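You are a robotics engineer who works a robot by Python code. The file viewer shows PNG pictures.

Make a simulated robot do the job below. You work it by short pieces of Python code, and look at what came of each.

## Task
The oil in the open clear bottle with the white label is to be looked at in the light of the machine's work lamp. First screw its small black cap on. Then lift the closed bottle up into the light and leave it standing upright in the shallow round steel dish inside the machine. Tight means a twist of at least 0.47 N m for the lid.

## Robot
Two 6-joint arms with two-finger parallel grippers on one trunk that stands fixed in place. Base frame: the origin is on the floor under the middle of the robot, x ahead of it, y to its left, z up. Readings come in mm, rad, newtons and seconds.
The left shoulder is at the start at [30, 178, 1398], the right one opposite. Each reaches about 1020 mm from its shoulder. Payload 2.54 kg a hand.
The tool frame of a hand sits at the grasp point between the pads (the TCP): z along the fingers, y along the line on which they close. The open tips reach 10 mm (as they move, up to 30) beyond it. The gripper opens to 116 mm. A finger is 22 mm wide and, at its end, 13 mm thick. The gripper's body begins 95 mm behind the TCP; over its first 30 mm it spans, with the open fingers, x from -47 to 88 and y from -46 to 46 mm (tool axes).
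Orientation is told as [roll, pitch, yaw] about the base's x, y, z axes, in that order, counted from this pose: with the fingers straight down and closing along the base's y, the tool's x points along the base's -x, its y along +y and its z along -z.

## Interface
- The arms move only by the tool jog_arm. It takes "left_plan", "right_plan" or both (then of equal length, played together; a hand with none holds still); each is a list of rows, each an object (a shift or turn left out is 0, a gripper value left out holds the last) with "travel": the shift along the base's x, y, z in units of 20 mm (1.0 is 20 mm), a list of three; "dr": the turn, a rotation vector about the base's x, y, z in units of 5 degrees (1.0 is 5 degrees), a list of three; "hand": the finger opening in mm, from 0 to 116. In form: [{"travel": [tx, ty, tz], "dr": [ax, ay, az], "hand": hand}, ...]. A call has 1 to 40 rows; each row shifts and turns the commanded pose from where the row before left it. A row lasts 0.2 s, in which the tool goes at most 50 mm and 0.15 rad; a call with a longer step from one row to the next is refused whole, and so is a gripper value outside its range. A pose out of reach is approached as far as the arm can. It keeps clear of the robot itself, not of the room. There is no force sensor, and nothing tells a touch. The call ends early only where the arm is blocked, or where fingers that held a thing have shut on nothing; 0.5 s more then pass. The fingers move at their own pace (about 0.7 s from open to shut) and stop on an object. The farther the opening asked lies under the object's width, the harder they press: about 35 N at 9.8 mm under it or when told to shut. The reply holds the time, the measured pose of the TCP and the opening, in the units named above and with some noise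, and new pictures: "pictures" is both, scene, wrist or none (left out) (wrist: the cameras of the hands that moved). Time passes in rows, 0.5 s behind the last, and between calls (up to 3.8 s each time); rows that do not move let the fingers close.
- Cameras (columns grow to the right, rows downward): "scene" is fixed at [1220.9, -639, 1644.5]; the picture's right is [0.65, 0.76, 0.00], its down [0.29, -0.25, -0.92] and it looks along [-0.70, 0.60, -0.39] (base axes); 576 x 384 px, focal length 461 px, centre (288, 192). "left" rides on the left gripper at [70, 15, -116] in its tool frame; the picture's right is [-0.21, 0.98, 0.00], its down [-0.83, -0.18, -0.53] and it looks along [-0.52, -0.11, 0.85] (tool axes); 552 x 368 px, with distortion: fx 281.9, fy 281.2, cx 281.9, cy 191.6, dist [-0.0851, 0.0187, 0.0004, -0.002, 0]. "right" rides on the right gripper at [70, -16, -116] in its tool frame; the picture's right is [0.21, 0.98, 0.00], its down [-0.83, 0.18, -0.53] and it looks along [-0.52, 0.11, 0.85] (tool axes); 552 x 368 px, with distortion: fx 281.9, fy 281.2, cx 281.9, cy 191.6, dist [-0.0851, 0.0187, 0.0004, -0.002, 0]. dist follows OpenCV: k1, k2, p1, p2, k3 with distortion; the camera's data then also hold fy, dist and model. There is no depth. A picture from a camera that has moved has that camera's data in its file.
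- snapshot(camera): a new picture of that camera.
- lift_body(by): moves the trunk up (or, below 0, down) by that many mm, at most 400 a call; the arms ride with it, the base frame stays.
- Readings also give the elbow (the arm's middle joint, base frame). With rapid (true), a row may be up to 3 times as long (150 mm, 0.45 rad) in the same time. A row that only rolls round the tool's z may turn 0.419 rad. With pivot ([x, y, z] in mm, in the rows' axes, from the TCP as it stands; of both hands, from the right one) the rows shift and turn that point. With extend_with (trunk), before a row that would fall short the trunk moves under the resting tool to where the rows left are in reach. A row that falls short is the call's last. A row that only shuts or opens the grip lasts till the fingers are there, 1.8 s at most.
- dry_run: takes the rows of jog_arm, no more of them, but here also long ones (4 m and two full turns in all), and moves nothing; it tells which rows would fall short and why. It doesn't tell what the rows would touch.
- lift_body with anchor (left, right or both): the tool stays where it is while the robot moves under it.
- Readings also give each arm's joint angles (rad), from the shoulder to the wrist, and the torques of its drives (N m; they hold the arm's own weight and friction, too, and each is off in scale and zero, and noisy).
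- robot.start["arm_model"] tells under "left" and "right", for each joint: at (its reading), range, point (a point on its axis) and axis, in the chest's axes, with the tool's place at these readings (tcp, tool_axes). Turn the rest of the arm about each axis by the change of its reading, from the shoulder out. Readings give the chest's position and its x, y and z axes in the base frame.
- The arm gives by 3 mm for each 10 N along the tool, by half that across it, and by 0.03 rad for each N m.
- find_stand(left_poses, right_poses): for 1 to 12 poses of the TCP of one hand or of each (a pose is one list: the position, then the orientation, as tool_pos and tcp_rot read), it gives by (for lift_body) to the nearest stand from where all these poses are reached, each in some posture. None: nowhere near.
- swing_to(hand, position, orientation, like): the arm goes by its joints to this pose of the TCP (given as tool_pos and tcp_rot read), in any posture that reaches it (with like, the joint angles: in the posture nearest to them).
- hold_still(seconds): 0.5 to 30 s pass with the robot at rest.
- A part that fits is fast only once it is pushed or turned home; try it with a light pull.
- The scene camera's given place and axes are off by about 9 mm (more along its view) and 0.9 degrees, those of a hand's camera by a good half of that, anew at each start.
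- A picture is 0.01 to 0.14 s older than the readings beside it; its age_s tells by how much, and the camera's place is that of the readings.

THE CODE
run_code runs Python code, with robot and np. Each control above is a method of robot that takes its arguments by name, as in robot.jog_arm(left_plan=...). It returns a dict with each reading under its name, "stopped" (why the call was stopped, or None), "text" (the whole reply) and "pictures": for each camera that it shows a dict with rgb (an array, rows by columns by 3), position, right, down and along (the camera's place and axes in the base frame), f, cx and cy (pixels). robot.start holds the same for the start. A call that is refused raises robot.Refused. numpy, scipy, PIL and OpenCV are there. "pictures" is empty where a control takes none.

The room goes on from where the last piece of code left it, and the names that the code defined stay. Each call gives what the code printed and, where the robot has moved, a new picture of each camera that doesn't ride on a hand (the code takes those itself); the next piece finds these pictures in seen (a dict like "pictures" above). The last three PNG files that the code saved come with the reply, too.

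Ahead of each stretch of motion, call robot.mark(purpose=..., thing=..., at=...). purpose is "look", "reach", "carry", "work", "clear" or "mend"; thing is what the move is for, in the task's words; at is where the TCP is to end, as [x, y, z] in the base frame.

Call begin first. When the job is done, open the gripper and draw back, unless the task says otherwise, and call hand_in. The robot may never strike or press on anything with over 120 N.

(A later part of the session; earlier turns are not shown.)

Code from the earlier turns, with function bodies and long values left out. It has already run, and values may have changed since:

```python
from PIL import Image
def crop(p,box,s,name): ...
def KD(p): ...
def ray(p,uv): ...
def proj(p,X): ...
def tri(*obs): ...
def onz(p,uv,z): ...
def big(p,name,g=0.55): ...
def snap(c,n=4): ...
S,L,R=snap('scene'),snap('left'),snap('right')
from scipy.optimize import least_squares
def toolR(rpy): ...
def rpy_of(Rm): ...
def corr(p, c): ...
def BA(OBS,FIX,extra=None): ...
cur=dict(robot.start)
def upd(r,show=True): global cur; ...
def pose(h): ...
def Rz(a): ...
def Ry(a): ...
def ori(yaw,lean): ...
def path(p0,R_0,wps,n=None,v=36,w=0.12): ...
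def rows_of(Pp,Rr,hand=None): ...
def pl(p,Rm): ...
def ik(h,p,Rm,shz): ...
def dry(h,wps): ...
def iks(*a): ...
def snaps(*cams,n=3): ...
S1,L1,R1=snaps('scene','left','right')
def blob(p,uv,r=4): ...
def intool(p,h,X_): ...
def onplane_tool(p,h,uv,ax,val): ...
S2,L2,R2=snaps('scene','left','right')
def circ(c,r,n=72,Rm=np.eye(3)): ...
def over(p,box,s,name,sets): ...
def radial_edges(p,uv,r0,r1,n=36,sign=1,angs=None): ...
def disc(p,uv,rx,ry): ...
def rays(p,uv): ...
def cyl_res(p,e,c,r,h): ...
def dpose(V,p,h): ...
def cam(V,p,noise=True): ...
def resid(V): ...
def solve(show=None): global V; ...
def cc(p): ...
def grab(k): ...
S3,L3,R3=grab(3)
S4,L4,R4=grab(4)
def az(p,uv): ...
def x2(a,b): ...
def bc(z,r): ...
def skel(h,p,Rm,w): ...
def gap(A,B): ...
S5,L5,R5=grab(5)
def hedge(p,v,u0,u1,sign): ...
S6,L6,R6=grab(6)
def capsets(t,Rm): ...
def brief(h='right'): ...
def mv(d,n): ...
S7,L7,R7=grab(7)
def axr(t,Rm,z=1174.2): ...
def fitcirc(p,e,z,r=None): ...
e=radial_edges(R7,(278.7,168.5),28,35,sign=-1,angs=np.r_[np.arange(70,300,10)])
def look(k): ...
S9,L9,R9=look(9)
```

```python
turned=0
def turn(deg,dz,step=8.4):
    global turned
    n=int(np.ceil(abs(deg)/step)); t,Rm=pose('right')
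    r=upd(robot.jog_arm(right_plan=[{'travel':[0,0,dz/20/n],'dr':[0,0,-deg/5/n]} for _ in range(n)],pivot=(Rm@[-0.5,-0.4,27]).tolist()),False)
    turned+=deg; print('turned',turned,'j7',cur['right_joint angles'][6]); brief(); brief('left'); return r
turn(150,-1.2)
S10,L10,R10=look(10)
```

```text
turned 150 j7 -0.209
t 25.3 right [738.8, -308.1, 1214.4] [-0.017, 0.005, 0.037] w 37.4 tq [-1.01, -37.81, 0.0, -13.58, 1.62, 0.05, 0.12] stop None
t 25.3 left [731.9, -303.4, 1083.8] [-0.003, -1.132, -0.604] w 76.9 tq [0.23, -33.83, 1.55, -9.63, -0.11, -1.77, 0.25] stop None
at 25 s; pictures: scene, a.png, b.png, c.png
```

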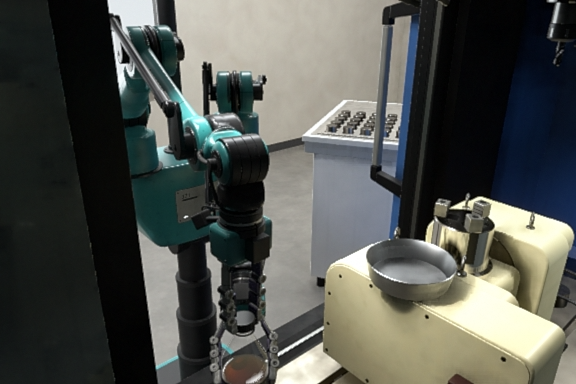

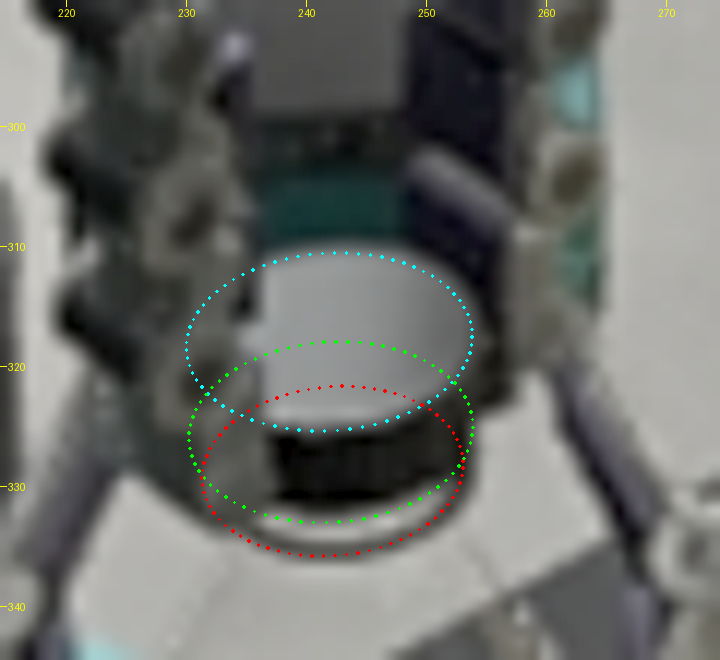

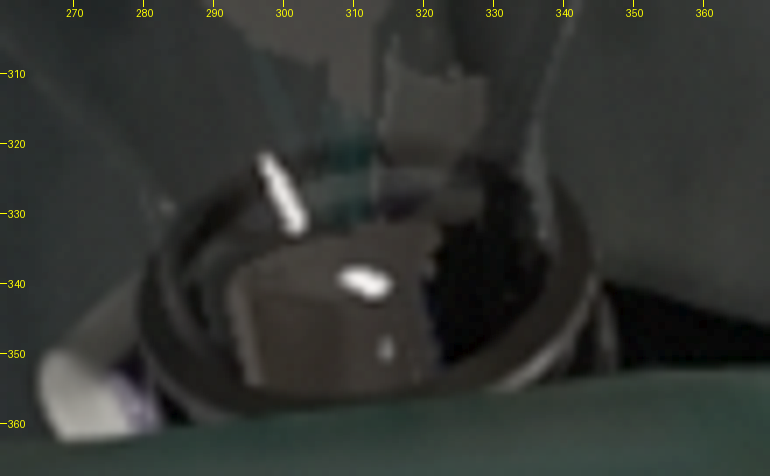

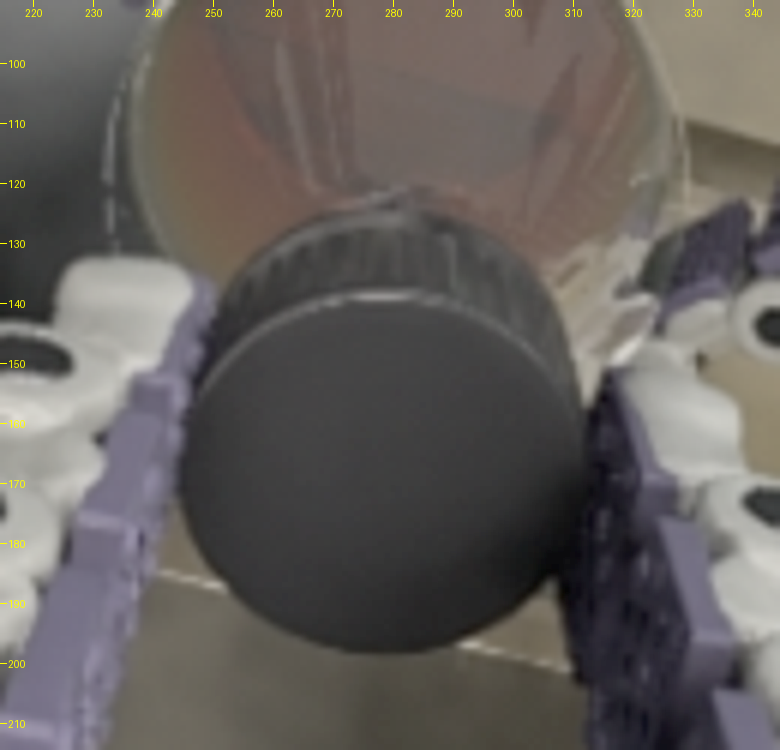

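```python
def turn(deg,d,step=8.4):
    global turned
    n=int(np.ceil(abs(deg)/step))
    r=upd(robot.jog_arm(right_plan=[{'travel':(np.array(d)/20/n).tolist(),'dr':[0,0,-deg/5/n]} for _ in range(n)]),False)
    turned+=deg; print('turned',turned,'j7',cur['right_joint angles'][6]); brief(); brief('left'); return r
turn(115,[0,-0.8,-0.6])
S11,L11,R11=look(11)
```

```text
turned 265 j7 1.761
t 28.7 right [740.1, -308.2, 1213.7] [-0.011, 0.001, -1.94] w 37.4 tq [1.55, -40.6, 0.09, -15.36, -0.16, 0.02, 0.71] stop None
t 28.7 left [731.7, -303.6, 1083.8] [0.0, -1.135, -0.622] w 76.9 tq [2.43, -34.29, 1.17, -10.59, -0.19, -2.42, 0.63] stop None
at 29 s; pictures: scene, a.png, b.png, c.png
```

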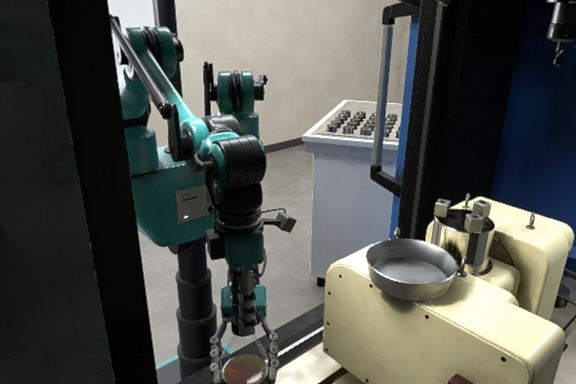

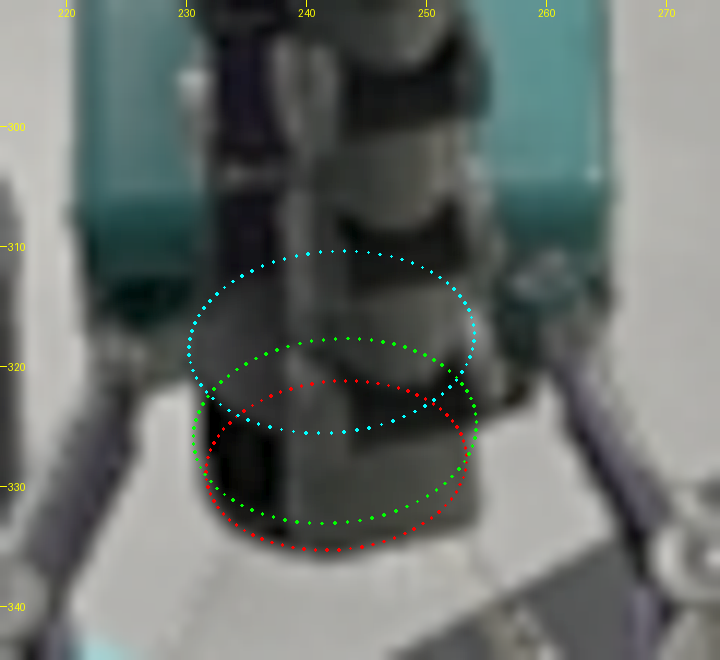

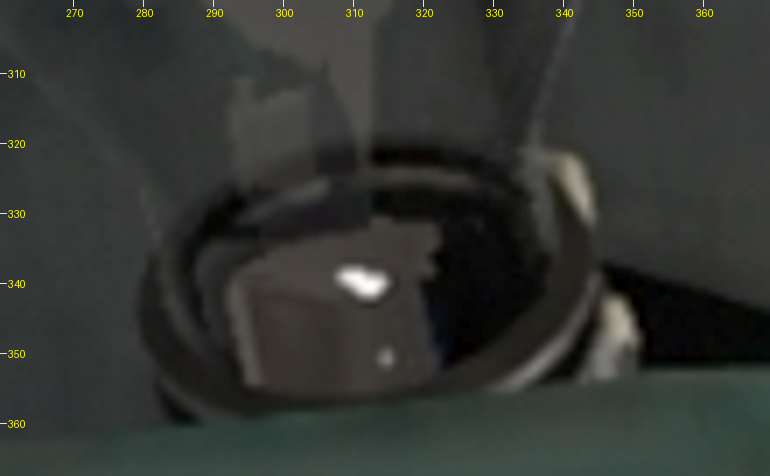

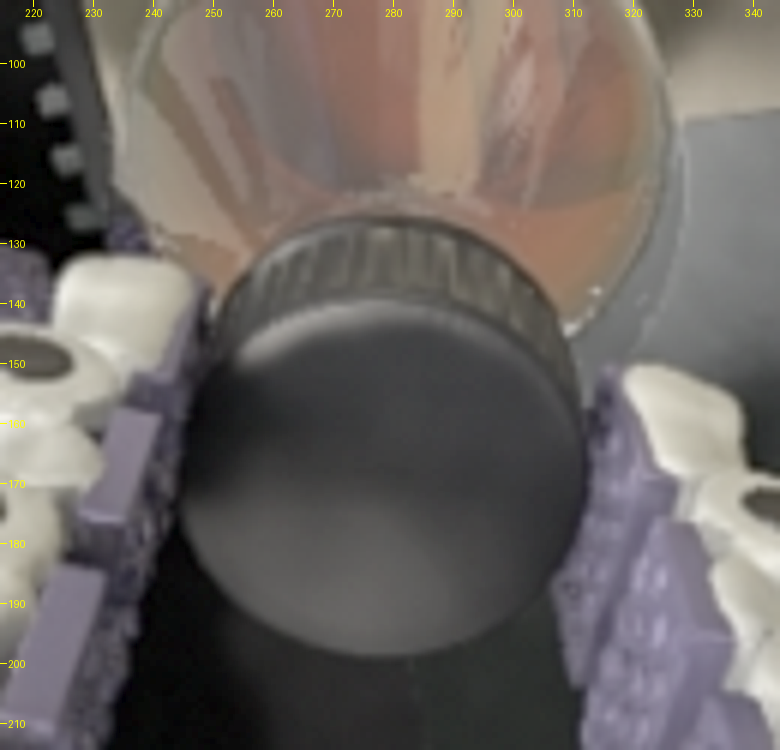

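```python
turn(8,[0,0,0],step=4)
S12,L12,R12=grab(12)
Image.fromarray(np.vstack([p['rgb'][110:240,150:400] for p in (L9,L11,L12)])).resize((750,1170),Image.BICUBIC).save('a.png')
Image.fromarray(np.vstack([(255*(p['rgb'][115:165,235:325]/255)**.6).astype(np.uint8) for p in (R10,R11,R12)])).resize((720,1200),Image.BICUBIC).save('b.png')
```

```text
turned 273 j7 1.899
t 29.6 right [740.1, -307.9, 1213.4] [-0.002, 0.003, -2.08] w 37.4 tq [0.9, -40.14, 0.11, -14.35, -0.26, 0.56, 0.78] stop None
t 29.6 left [731.7, -303.8, 1083.8] [0.003, -1.136, -0.629] w 76.9 tq [1.64, -34.74, 1.39, -10.23, -0.02, -2.41, 0.59] stop None
at 30 s; pictures: scene, a.png, b.png
```

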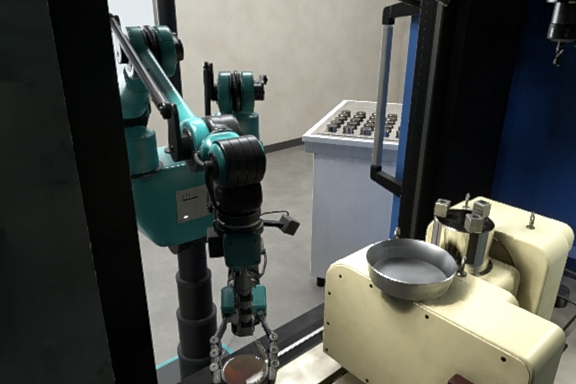

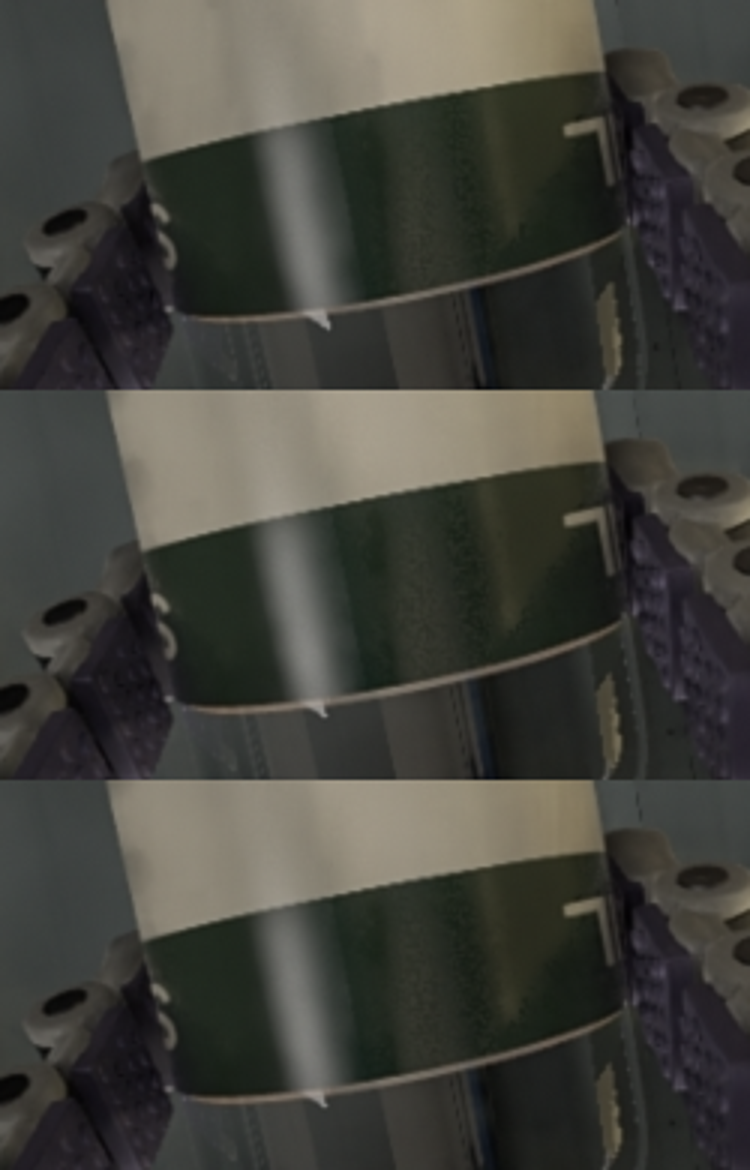

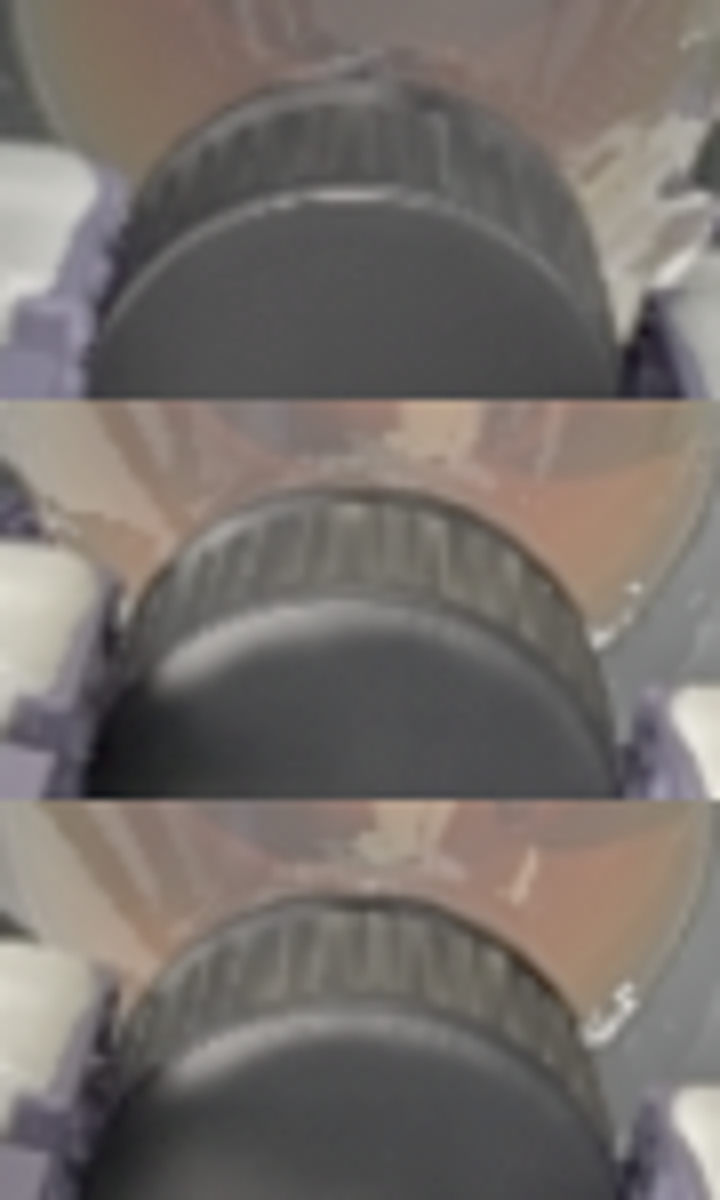

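```python
robot.mark(purpose='work',thing='small black cap',at=[740,-308,1215])
r=upd(robot.jog_arm(right_plan=[{'travel':[0,0,1.5/20],'dr':[0,0,1.0/5]},{'travel':[0,0,2.2/20]}]),False); brief(); brief('left')
rim=[(S,[(366,255),(372,246),(385,240),(405,237.5),(425,241),(442,248),(453,258),(456.5,267),(452,275),(440,281),(420,283.5),(400,281),(383,275),(371,266)]),
(L,[(242.5,256),(246,245),(256,235.5),(270,229.5),(284,228),(298,230),(311,236.5),(319.5,246),(322.5,256),(319,267),(309,276.5),(296,282),(284,283.3),(270,281.5),(257,277),(247,268)])]
flo=[(S,[(373,265),(383,259),(400,256.8),(420,259.5),(437,268),(445,276)]),(L,[(250,245),(254,256),(265,264.5),(283,268.5),(300,266),(312,257),(316,246)])]
bot=[(S,[(385,293),(400,298.5),(417,300.5),(435,298),(443,292)]),(L,[(258,227),(270,220),(283,218.3),(298,221)])]
DS=[]
for E in (rim,flo,bot):
    s=least_squares(lambda x:np.concatenate([cyl_res(cc(p),e,x[:3],x[3],0.01) for p,e in E]),[868,-57,1245,65]); print(s.x,s.fun.std()); DS.append(s.x)
sets=[circ(x[:3],x[3]) for x in DS]
over(S,(340,200,490,320),6,'a.png',sets);over(L,(220,180,360,320),6,'b.png',sets);over(R,(270,300,390,368),7,'c.png',sets)
```

```text
t 30.4 right [740.3, -308.5, 1213.5] [0.0, 0.005, -2.072] w 37.4 tq [1.99, -45.55, -0.12, -19.22, -0.42, 0.56, 0.51] stop None
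t 30.4 left [733.6, -304.3, 1083.4] [0.005, -1.133, -0.625] w 76.9 tq [2.28, -33.94, 0.99, -9.7, -0.35, -1.99, 0.64] stop None
[ 868.359  -54.575 1262.612   72.87 ] 0.7063606021443646
[ 869.122  -54.812 1229.186   64.254] 0.7002867013489571
[ 868.014  -54.825 1222.931   61.897] 0.20055746752993778
at 30 s; pictures: scene, a.png, b.png, c.png
```

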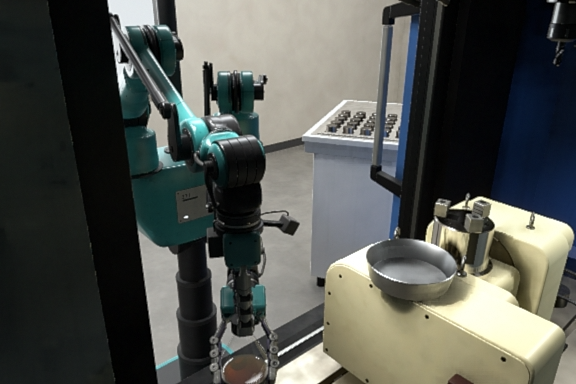

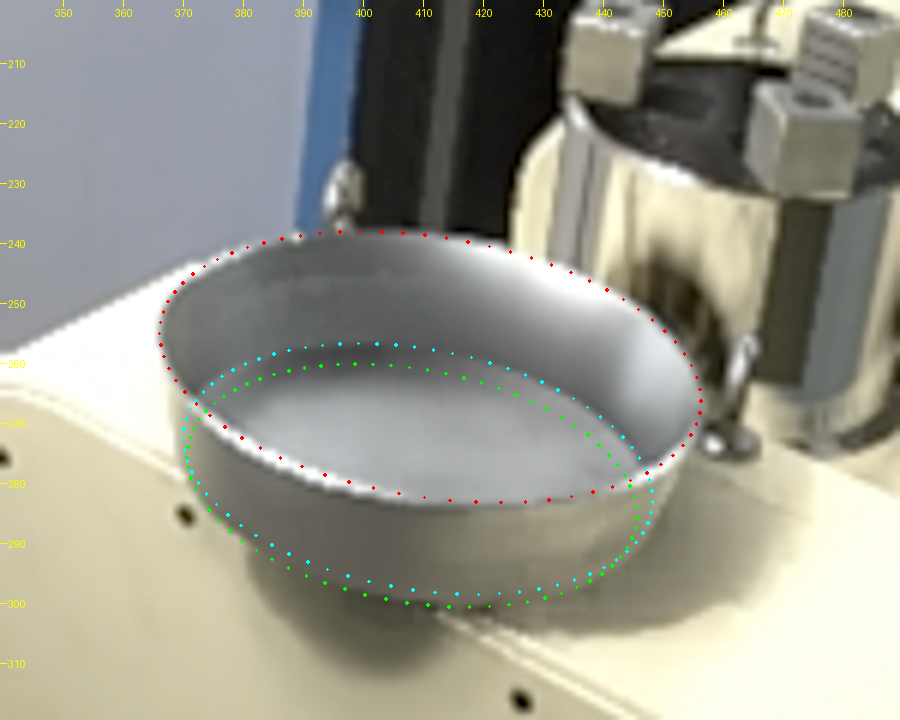

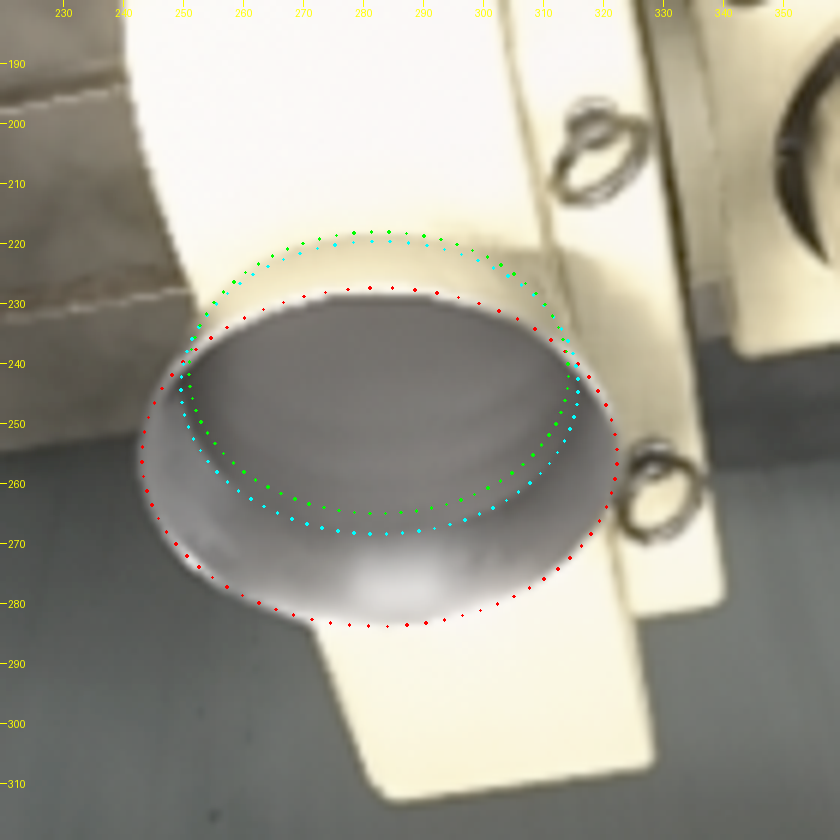

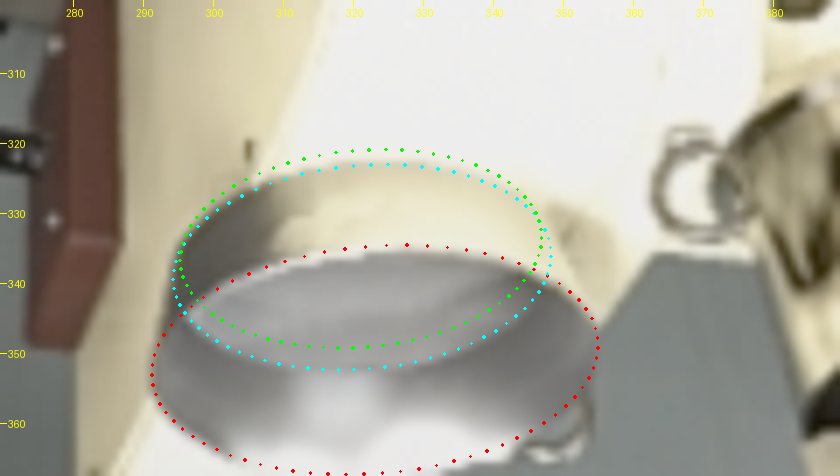

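```python
p0,R_=pose('right')
endR=([400,-250,1450],ori(-20,0))
PR,RR=path(p0,R_,[([738,-307,1262],ori(-119,0)),([610,-275,1370],ori(-80,0)),endR])
pl0,Rl0=pose('left')
print([round(gap(skel('left',pl0,Rl0,77),skel('right',PR[i],RR[i].as_matrix(),64))) for i in range(len(PR))])
print([iks('right',PR[i],RR[i].as_matrix(),1398)['az'] for i in range(len(PR))])
rr=[{'hand':64}]+rows_of(PR,RR)
print(robot.dry_run(right_plan=rr)['text'])
def carry_path():
    pl0,Rl0=pose('left'); off=np.array([740.0,-308.3,pl0[2]])-pl0
    def W(x,y,z,dy): return (np.array([x,y,z])-Rz(dy)@off,Rz(dy)@Rl0)
    return path(pl0,Rl0,[W(741,-304,1150,0),W(775,-240,1345,6),W(815,-170,1410,12),W(860,-70,1412,19),W(868.5,-54.7,1375,20)],v=30)
PL,RLs=carry_path(); print(PL.round())
print([round(gap(skel('left',PL[i],RLs[i].as_matrix(),77),skel('right',np.array(endR[0],float),endR[1],64))) for i in range(len(PL))])
```

```text
[30, 38, 56, 75, 91, 102, 111, 119, 127, 137, 140, 143, 150, 146, 133, 122, 111, 105, 103]
[-0.18, -0.18, -0.18, -0.18, -0.18, -0.17, -0.17, -0.17, -0.17, -0.17, -0.17, -0.17, -0.17, -0.17, -0.17, -0.18, -0.18, -0.19, -0.19]
every row is in reach
[[ 734. -304. 1083.]
 [ 734. -304. 1093.]
 [ 734. -303. 1113.]
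 [ 734. -301. 1142.]
 [ 736. -297. 1171.]
 [ 738. -292. 1200.]
 [ 742. -285. 1230.]
 [ 747. -276. 1259.]
 [ 752. -265. 1286.]
 [ 759. -254. 1313.]
 [ 766. -241. 1337.]
 [ 773. -228. 1359.]
 [ 784. -209. 1384.]
 [ 797. -188. 1403.]
 [ 809. -165. 1410.]
 [ 822. -137. 1411.]
 [ 835. -106. 1412.]
 [ 847.  -80. 1412.]
 [ 856.  -63. 1407.]
 [ 860.  -56. 1387.]
 [ 861.  -53. 1375.]]
[103, 100, 94, 85, 78, 69, 65, 60, 63, 66, 74, 83, 95, 110, 126, 145, 165, 182, 191, 196, 197]
at 30 s; pictures: scene
```

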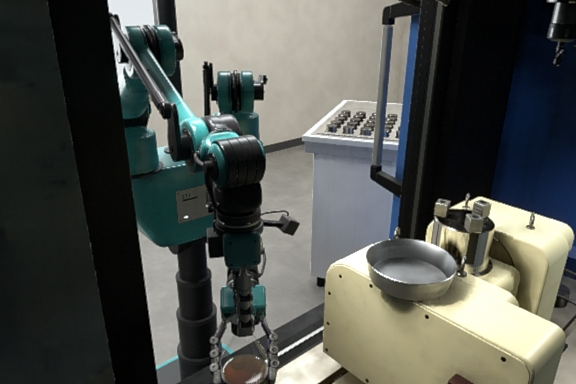

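```python
p0,R_=pose('right')
endR=([400,-248,1450],ori(-10,0))
PR,RR=path(p0,R_,[([738,-307,1262],ori(-119,0)),([610,-275,1370],ori(-75,0)),endR])
robot.mark(purpose='clear',thing='small black cap',at=endR[0])
r=upd(robot.jog_arm(right_plan=[{'hand':64}]+rows_of(PR,RR)),False); brief(); brief('left')
S13,L13,R13=grab(13)
crop(S13,(195,295,295,384),10,'a.png');big(L13,'b.png',.7);big(R13,'c.png',.7)
PL,RLs=carry_path(); print(robot.dry_run(left_plan=rows_of(PL,RLs))['text'])
```

```text
t 36.1 right [399.5, -246.4, 1451.2] [0.003, -0.001, -0.195] w 64.6 tq [0.08, -14.03, 0.3, -18.91, -0.07, 0.14, 0.13] stop None
t 36.1 left [732.8, -304.0, 1085.2] [0.0, -1.137, -0.601] w 76.9 tq [0.21, -32.98, 1.2, -9.64, -0.05, -1.73, 0.35] stop None
every row is in reach
at 36 s; pictures: scene, a.png, b.png, c.png
```

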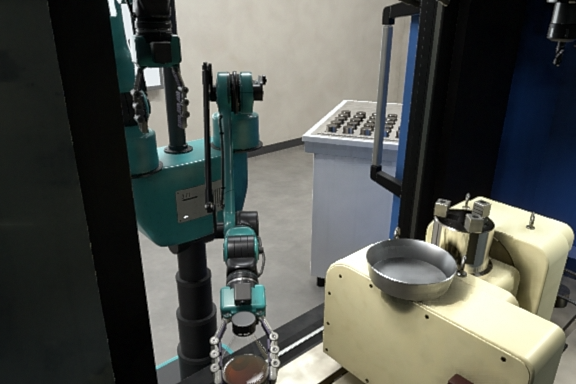

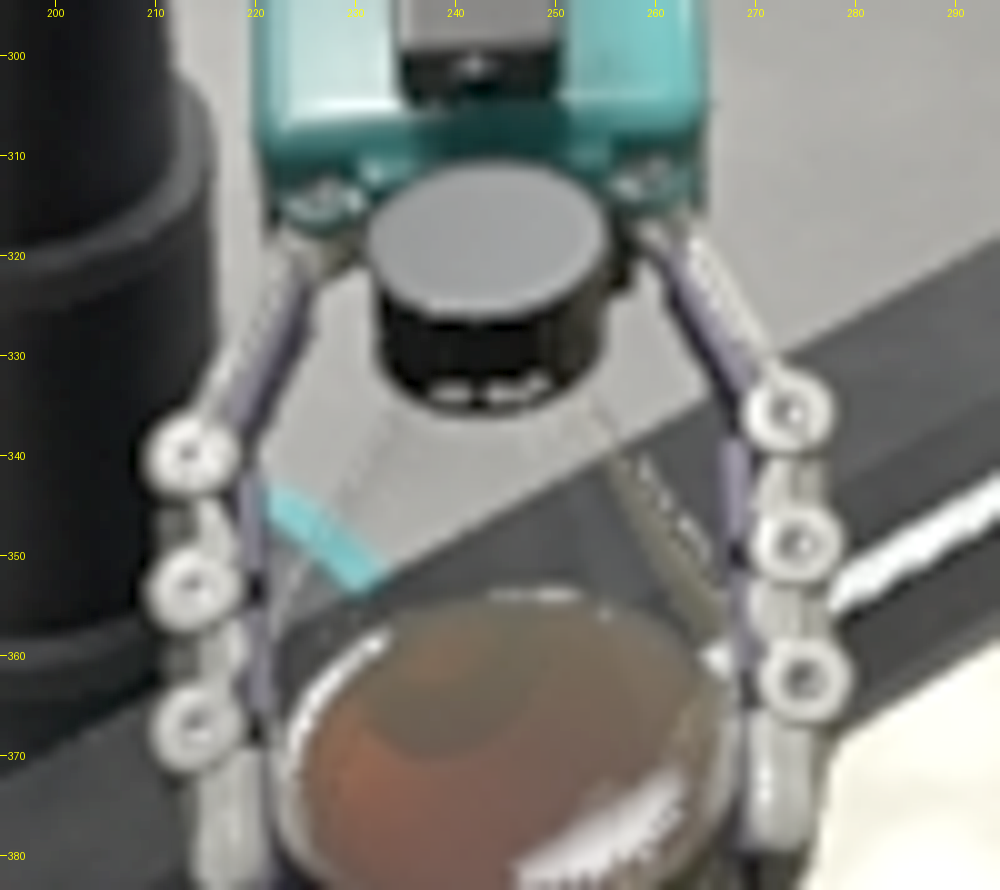

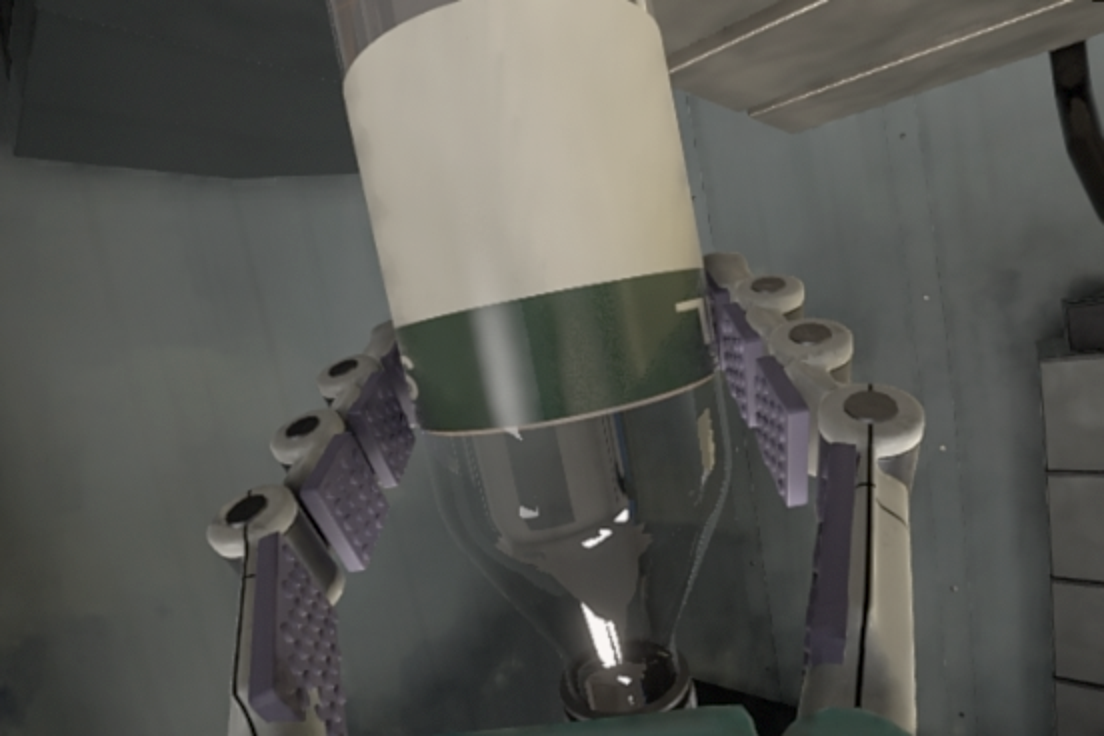

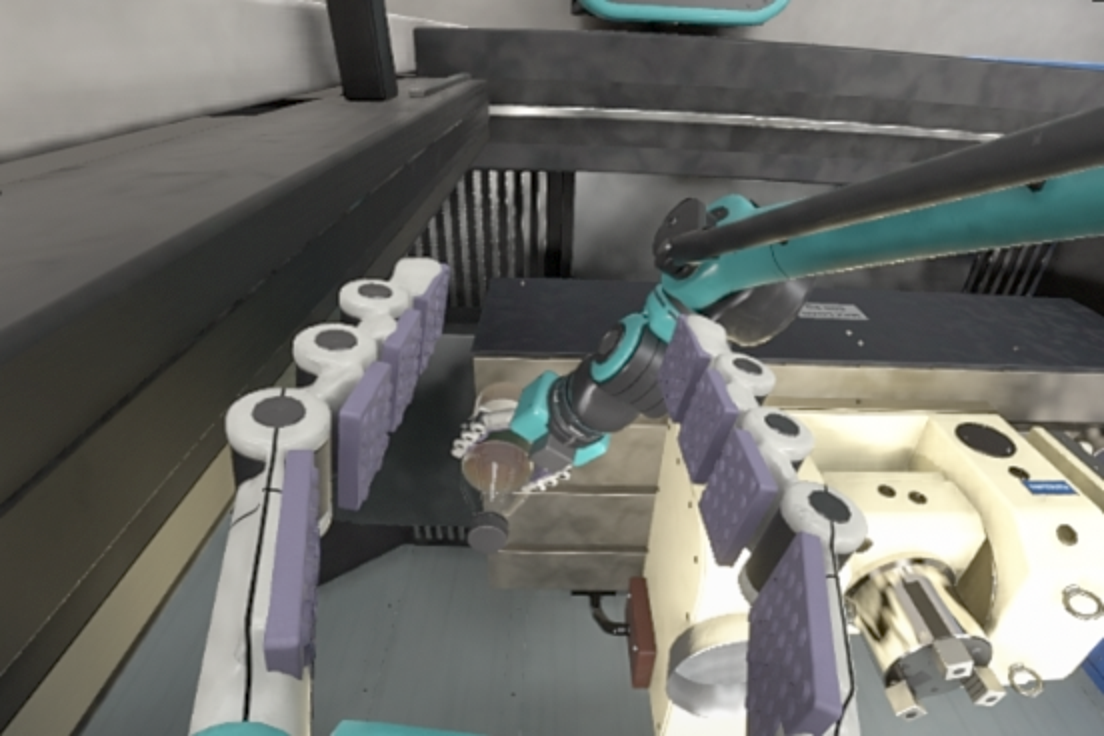

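```python
robot.mark(purpose='carry',thing='closed bottle',at=[861,-53,1347])
r=upd(robot.jog_arm(left_plan=rows_of(PL,RLs)),False); brief('left'); brief()
S14,L14,R14=grab(14)
tl6,Rl6=L6['tcp']['left']; botT=(np.array([740,-308.3,964.0])-tl6)@Rl6; upT=np.array([0,0,1.])@Rl6
def botsets():
    t,Rm=pose('left'); Rb=Rm@Rl6.T; c=t+Rm@botT; print('bottom',c,'up',Rb[:,2])
    return [circ(c,38.5,Rm=Rb),circ(c+Rb[:,2]*230,18.7,Rm=Rb),circ(DS[0][:3],DS[0][3]),circ([868.5,-54.7,1227],38.5)]
sets=botsets()
over(S14,(310,60,510,320),4,'a.png',sets);big(L14,'b.png',.7);big(R14,'c.png',.7)
```

```text
t 40.9 left [861.2, -49.8, 1374.2] [0.004, -1.131, -0.26] w 76.9 tq [0.91, -31.69, 1.56, -14.88, -0.14, -3.14, 0.29] stop None
t 40.9 right [399.5, -246.1, 1451.3] [0.004, -0.001, -0.195] w 64.6 tq [0.6, -12.59, 0.02, -18.06, -0.06, 0.11, 0.06] stop None
bottom [ 869.931  -51.594 1254.373] up [ 0.003 -0.002  1.   ]
at 41 s; pictures: scene, a.png, b.png, c.png
```

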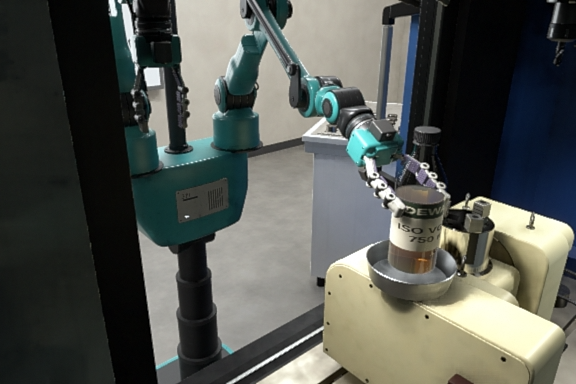

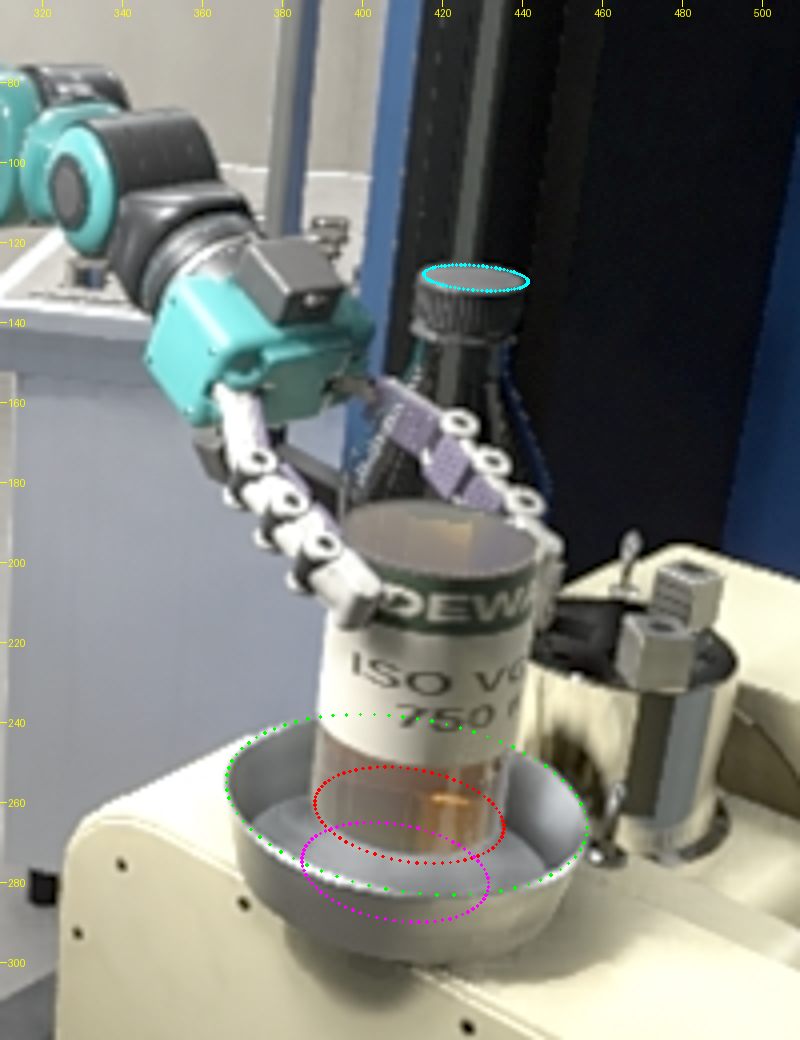

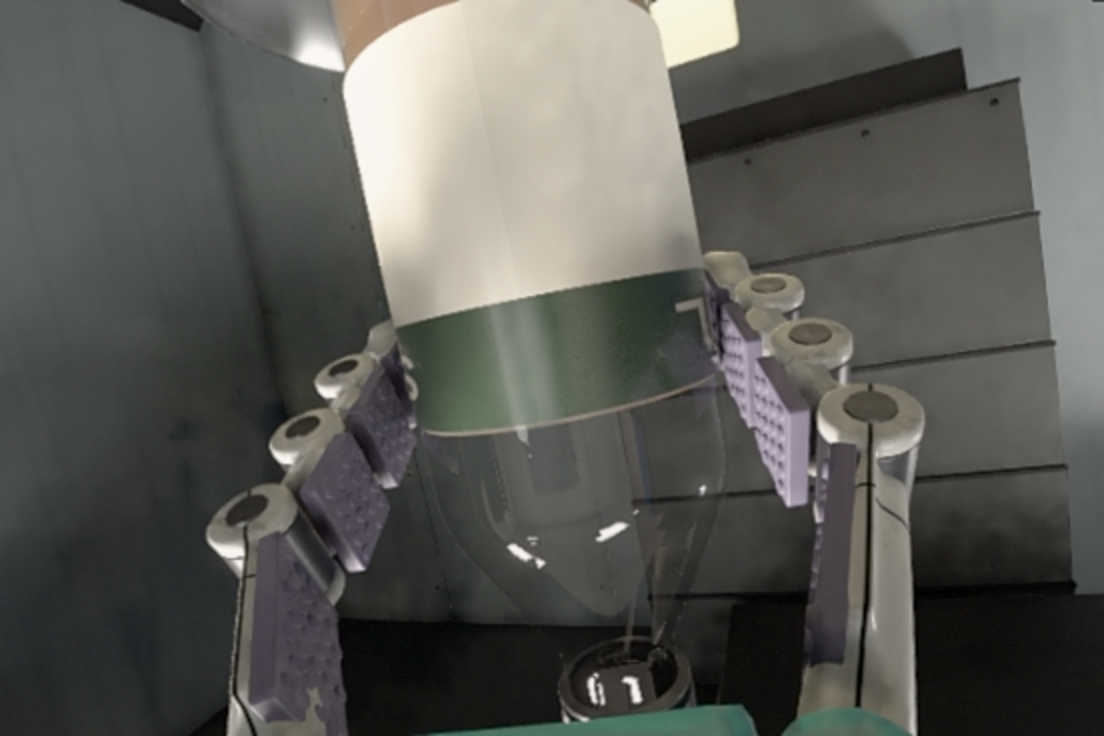

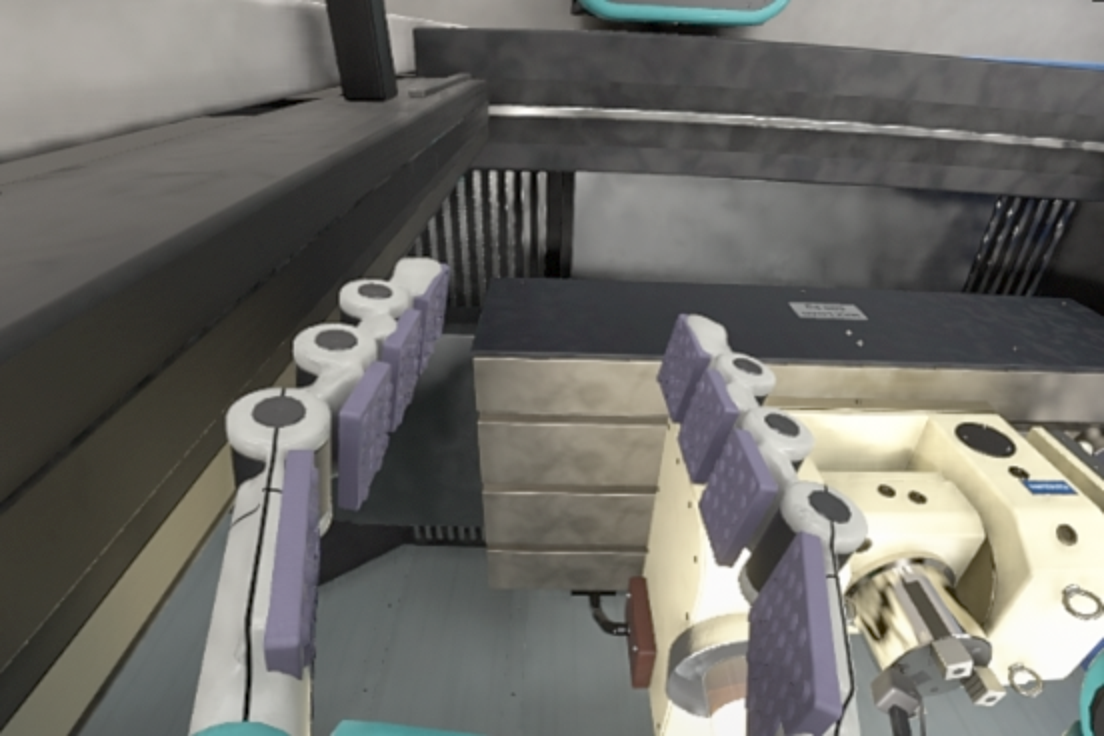

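```python
r=upd(robot.jog_arm(left_plan=mv([-0.5,-1.5,-18],2)+mv([0,0,-6],1)+mv([0,0,-5.5],2)),False); brief('left')
S15,L15,R15=grab(15)
sets=botsets()
over(S15,(310,80,510,320),4,'a.png',sets)
```

```text
t 42.2 left [859.5, -53.8, 1353.8] [0.01, -1.149, -0.263] w 76.9 tq [-0.48, -26.5, 1.37, -6.11, 0.05, 3.09, 0.31] stop None
bottom [ 870.395  -55.838 1234.155] up [-0.015  0.     1.   ]
at 42 s; pictures: scene, a.png
```

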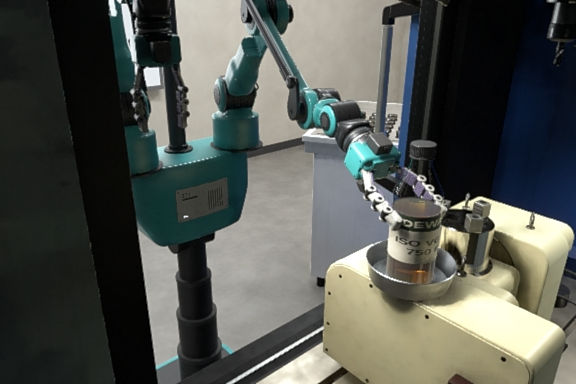

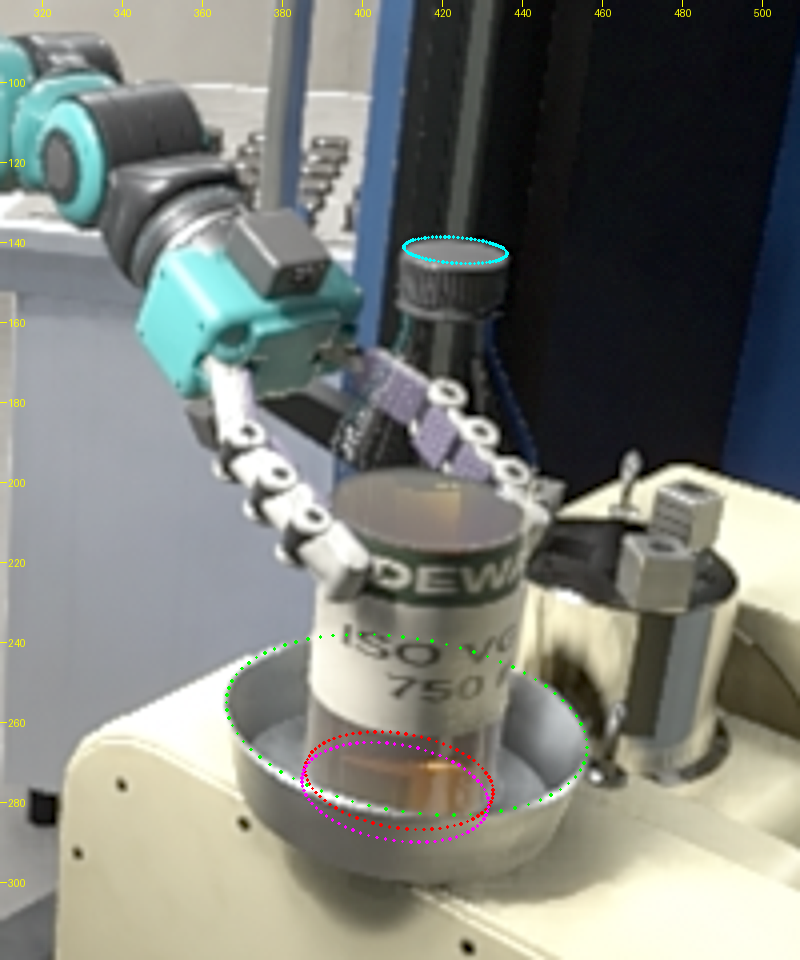

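```python
r=upd(robot.jog_arm(left_plan=mv([0,0,7],1)),False); brief('left'); botsets()
p0,R_=pose('left')
assert p0[2]<1355.5
end=p0-100*R_[:,2]+np.array([-115,40,35])
robot.mark(purpose='clear',thing='closed bottle',at=end.round().tolist())
Pp,Rr=path(p0,R_,[(p0-100*R_[:,2],R_),(end,R_)],v=30)
r=upd(robot.jog_arm(left_plan=[{'hand':116}]+rows_of(Pp,Rr)),False); brief('left')
S16,L16,R16=grab(16)
sets=[circ([869,-55.5,1233],38.5),circ([869,-55.5,1462.5],18.7),circ(DS[0][:3],DS[0][3])]
over(S16,(310,100,510,320),4,'a.png',sets);big(L16,'b.png',.8)
```

```text
t 42.7 left [859.9, -52.6, 1353.3] [0.002, -1.136, -0.258] w 76.9 tq [-0.18, -31.8, 1.55, -12.42, -0.27, -1.85, 0.35] stop None
bottom [ 869.184  -54.644 1233.519] up [-0.002  0.     1.   ]
t 45.8 left [658.6, 10.1, 1428.6] [0.002, -1.136, -0.258] w 115.9 tq [1.09, -19.03, 1.4, -11.9, -0.11, -1.8, 0.34] stop None
at 46 s; pictures: scene, a.png, b.png
```

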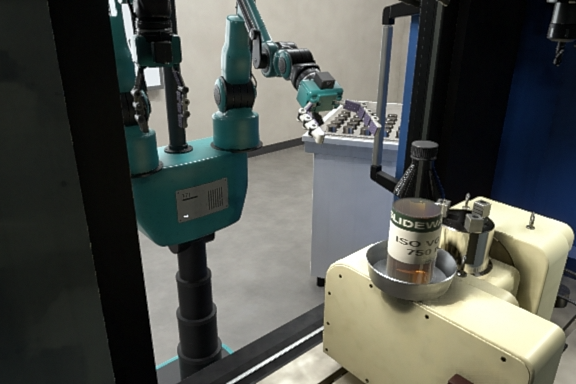

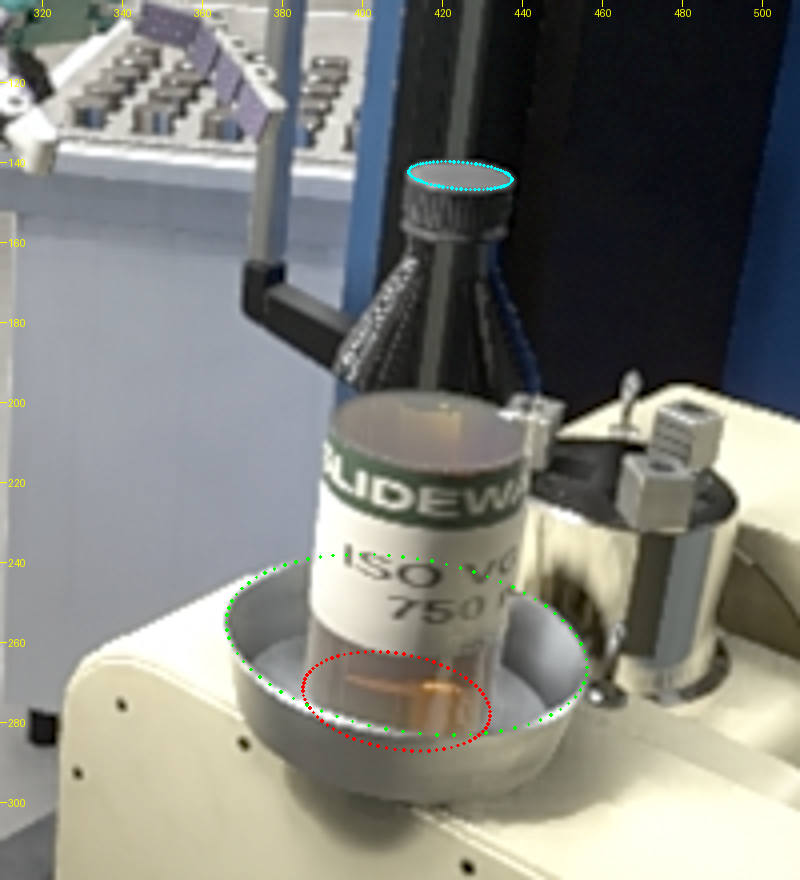

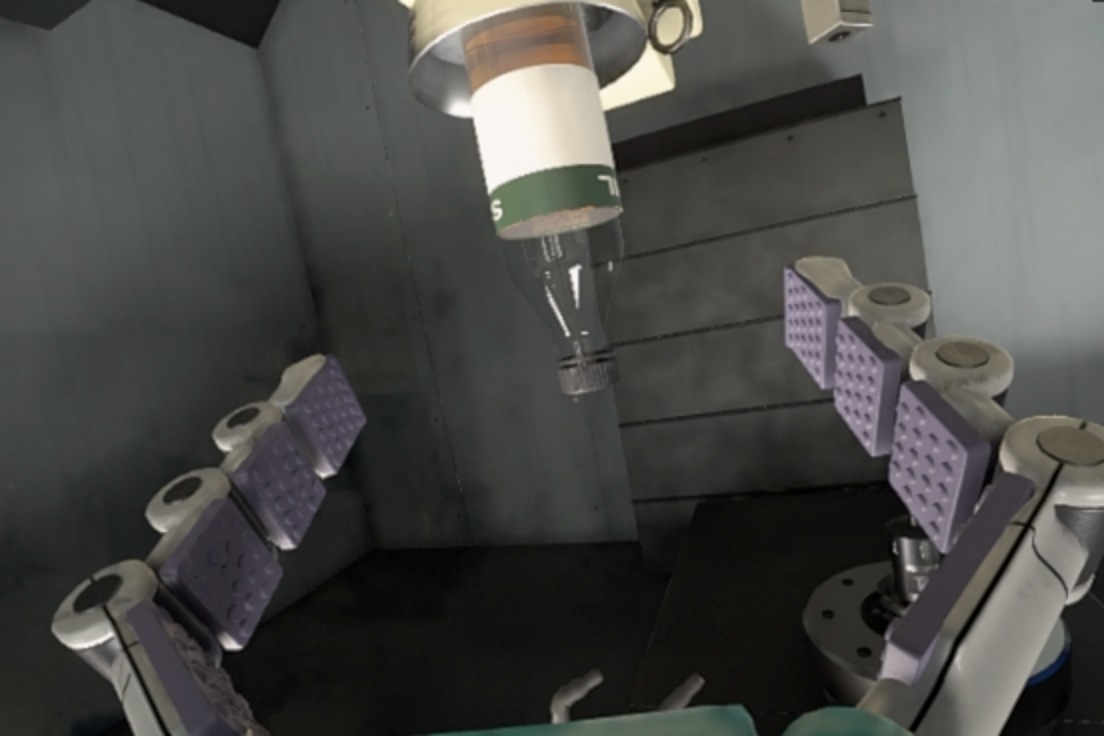

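Request:
hand_in()

```text
Handed in.
```

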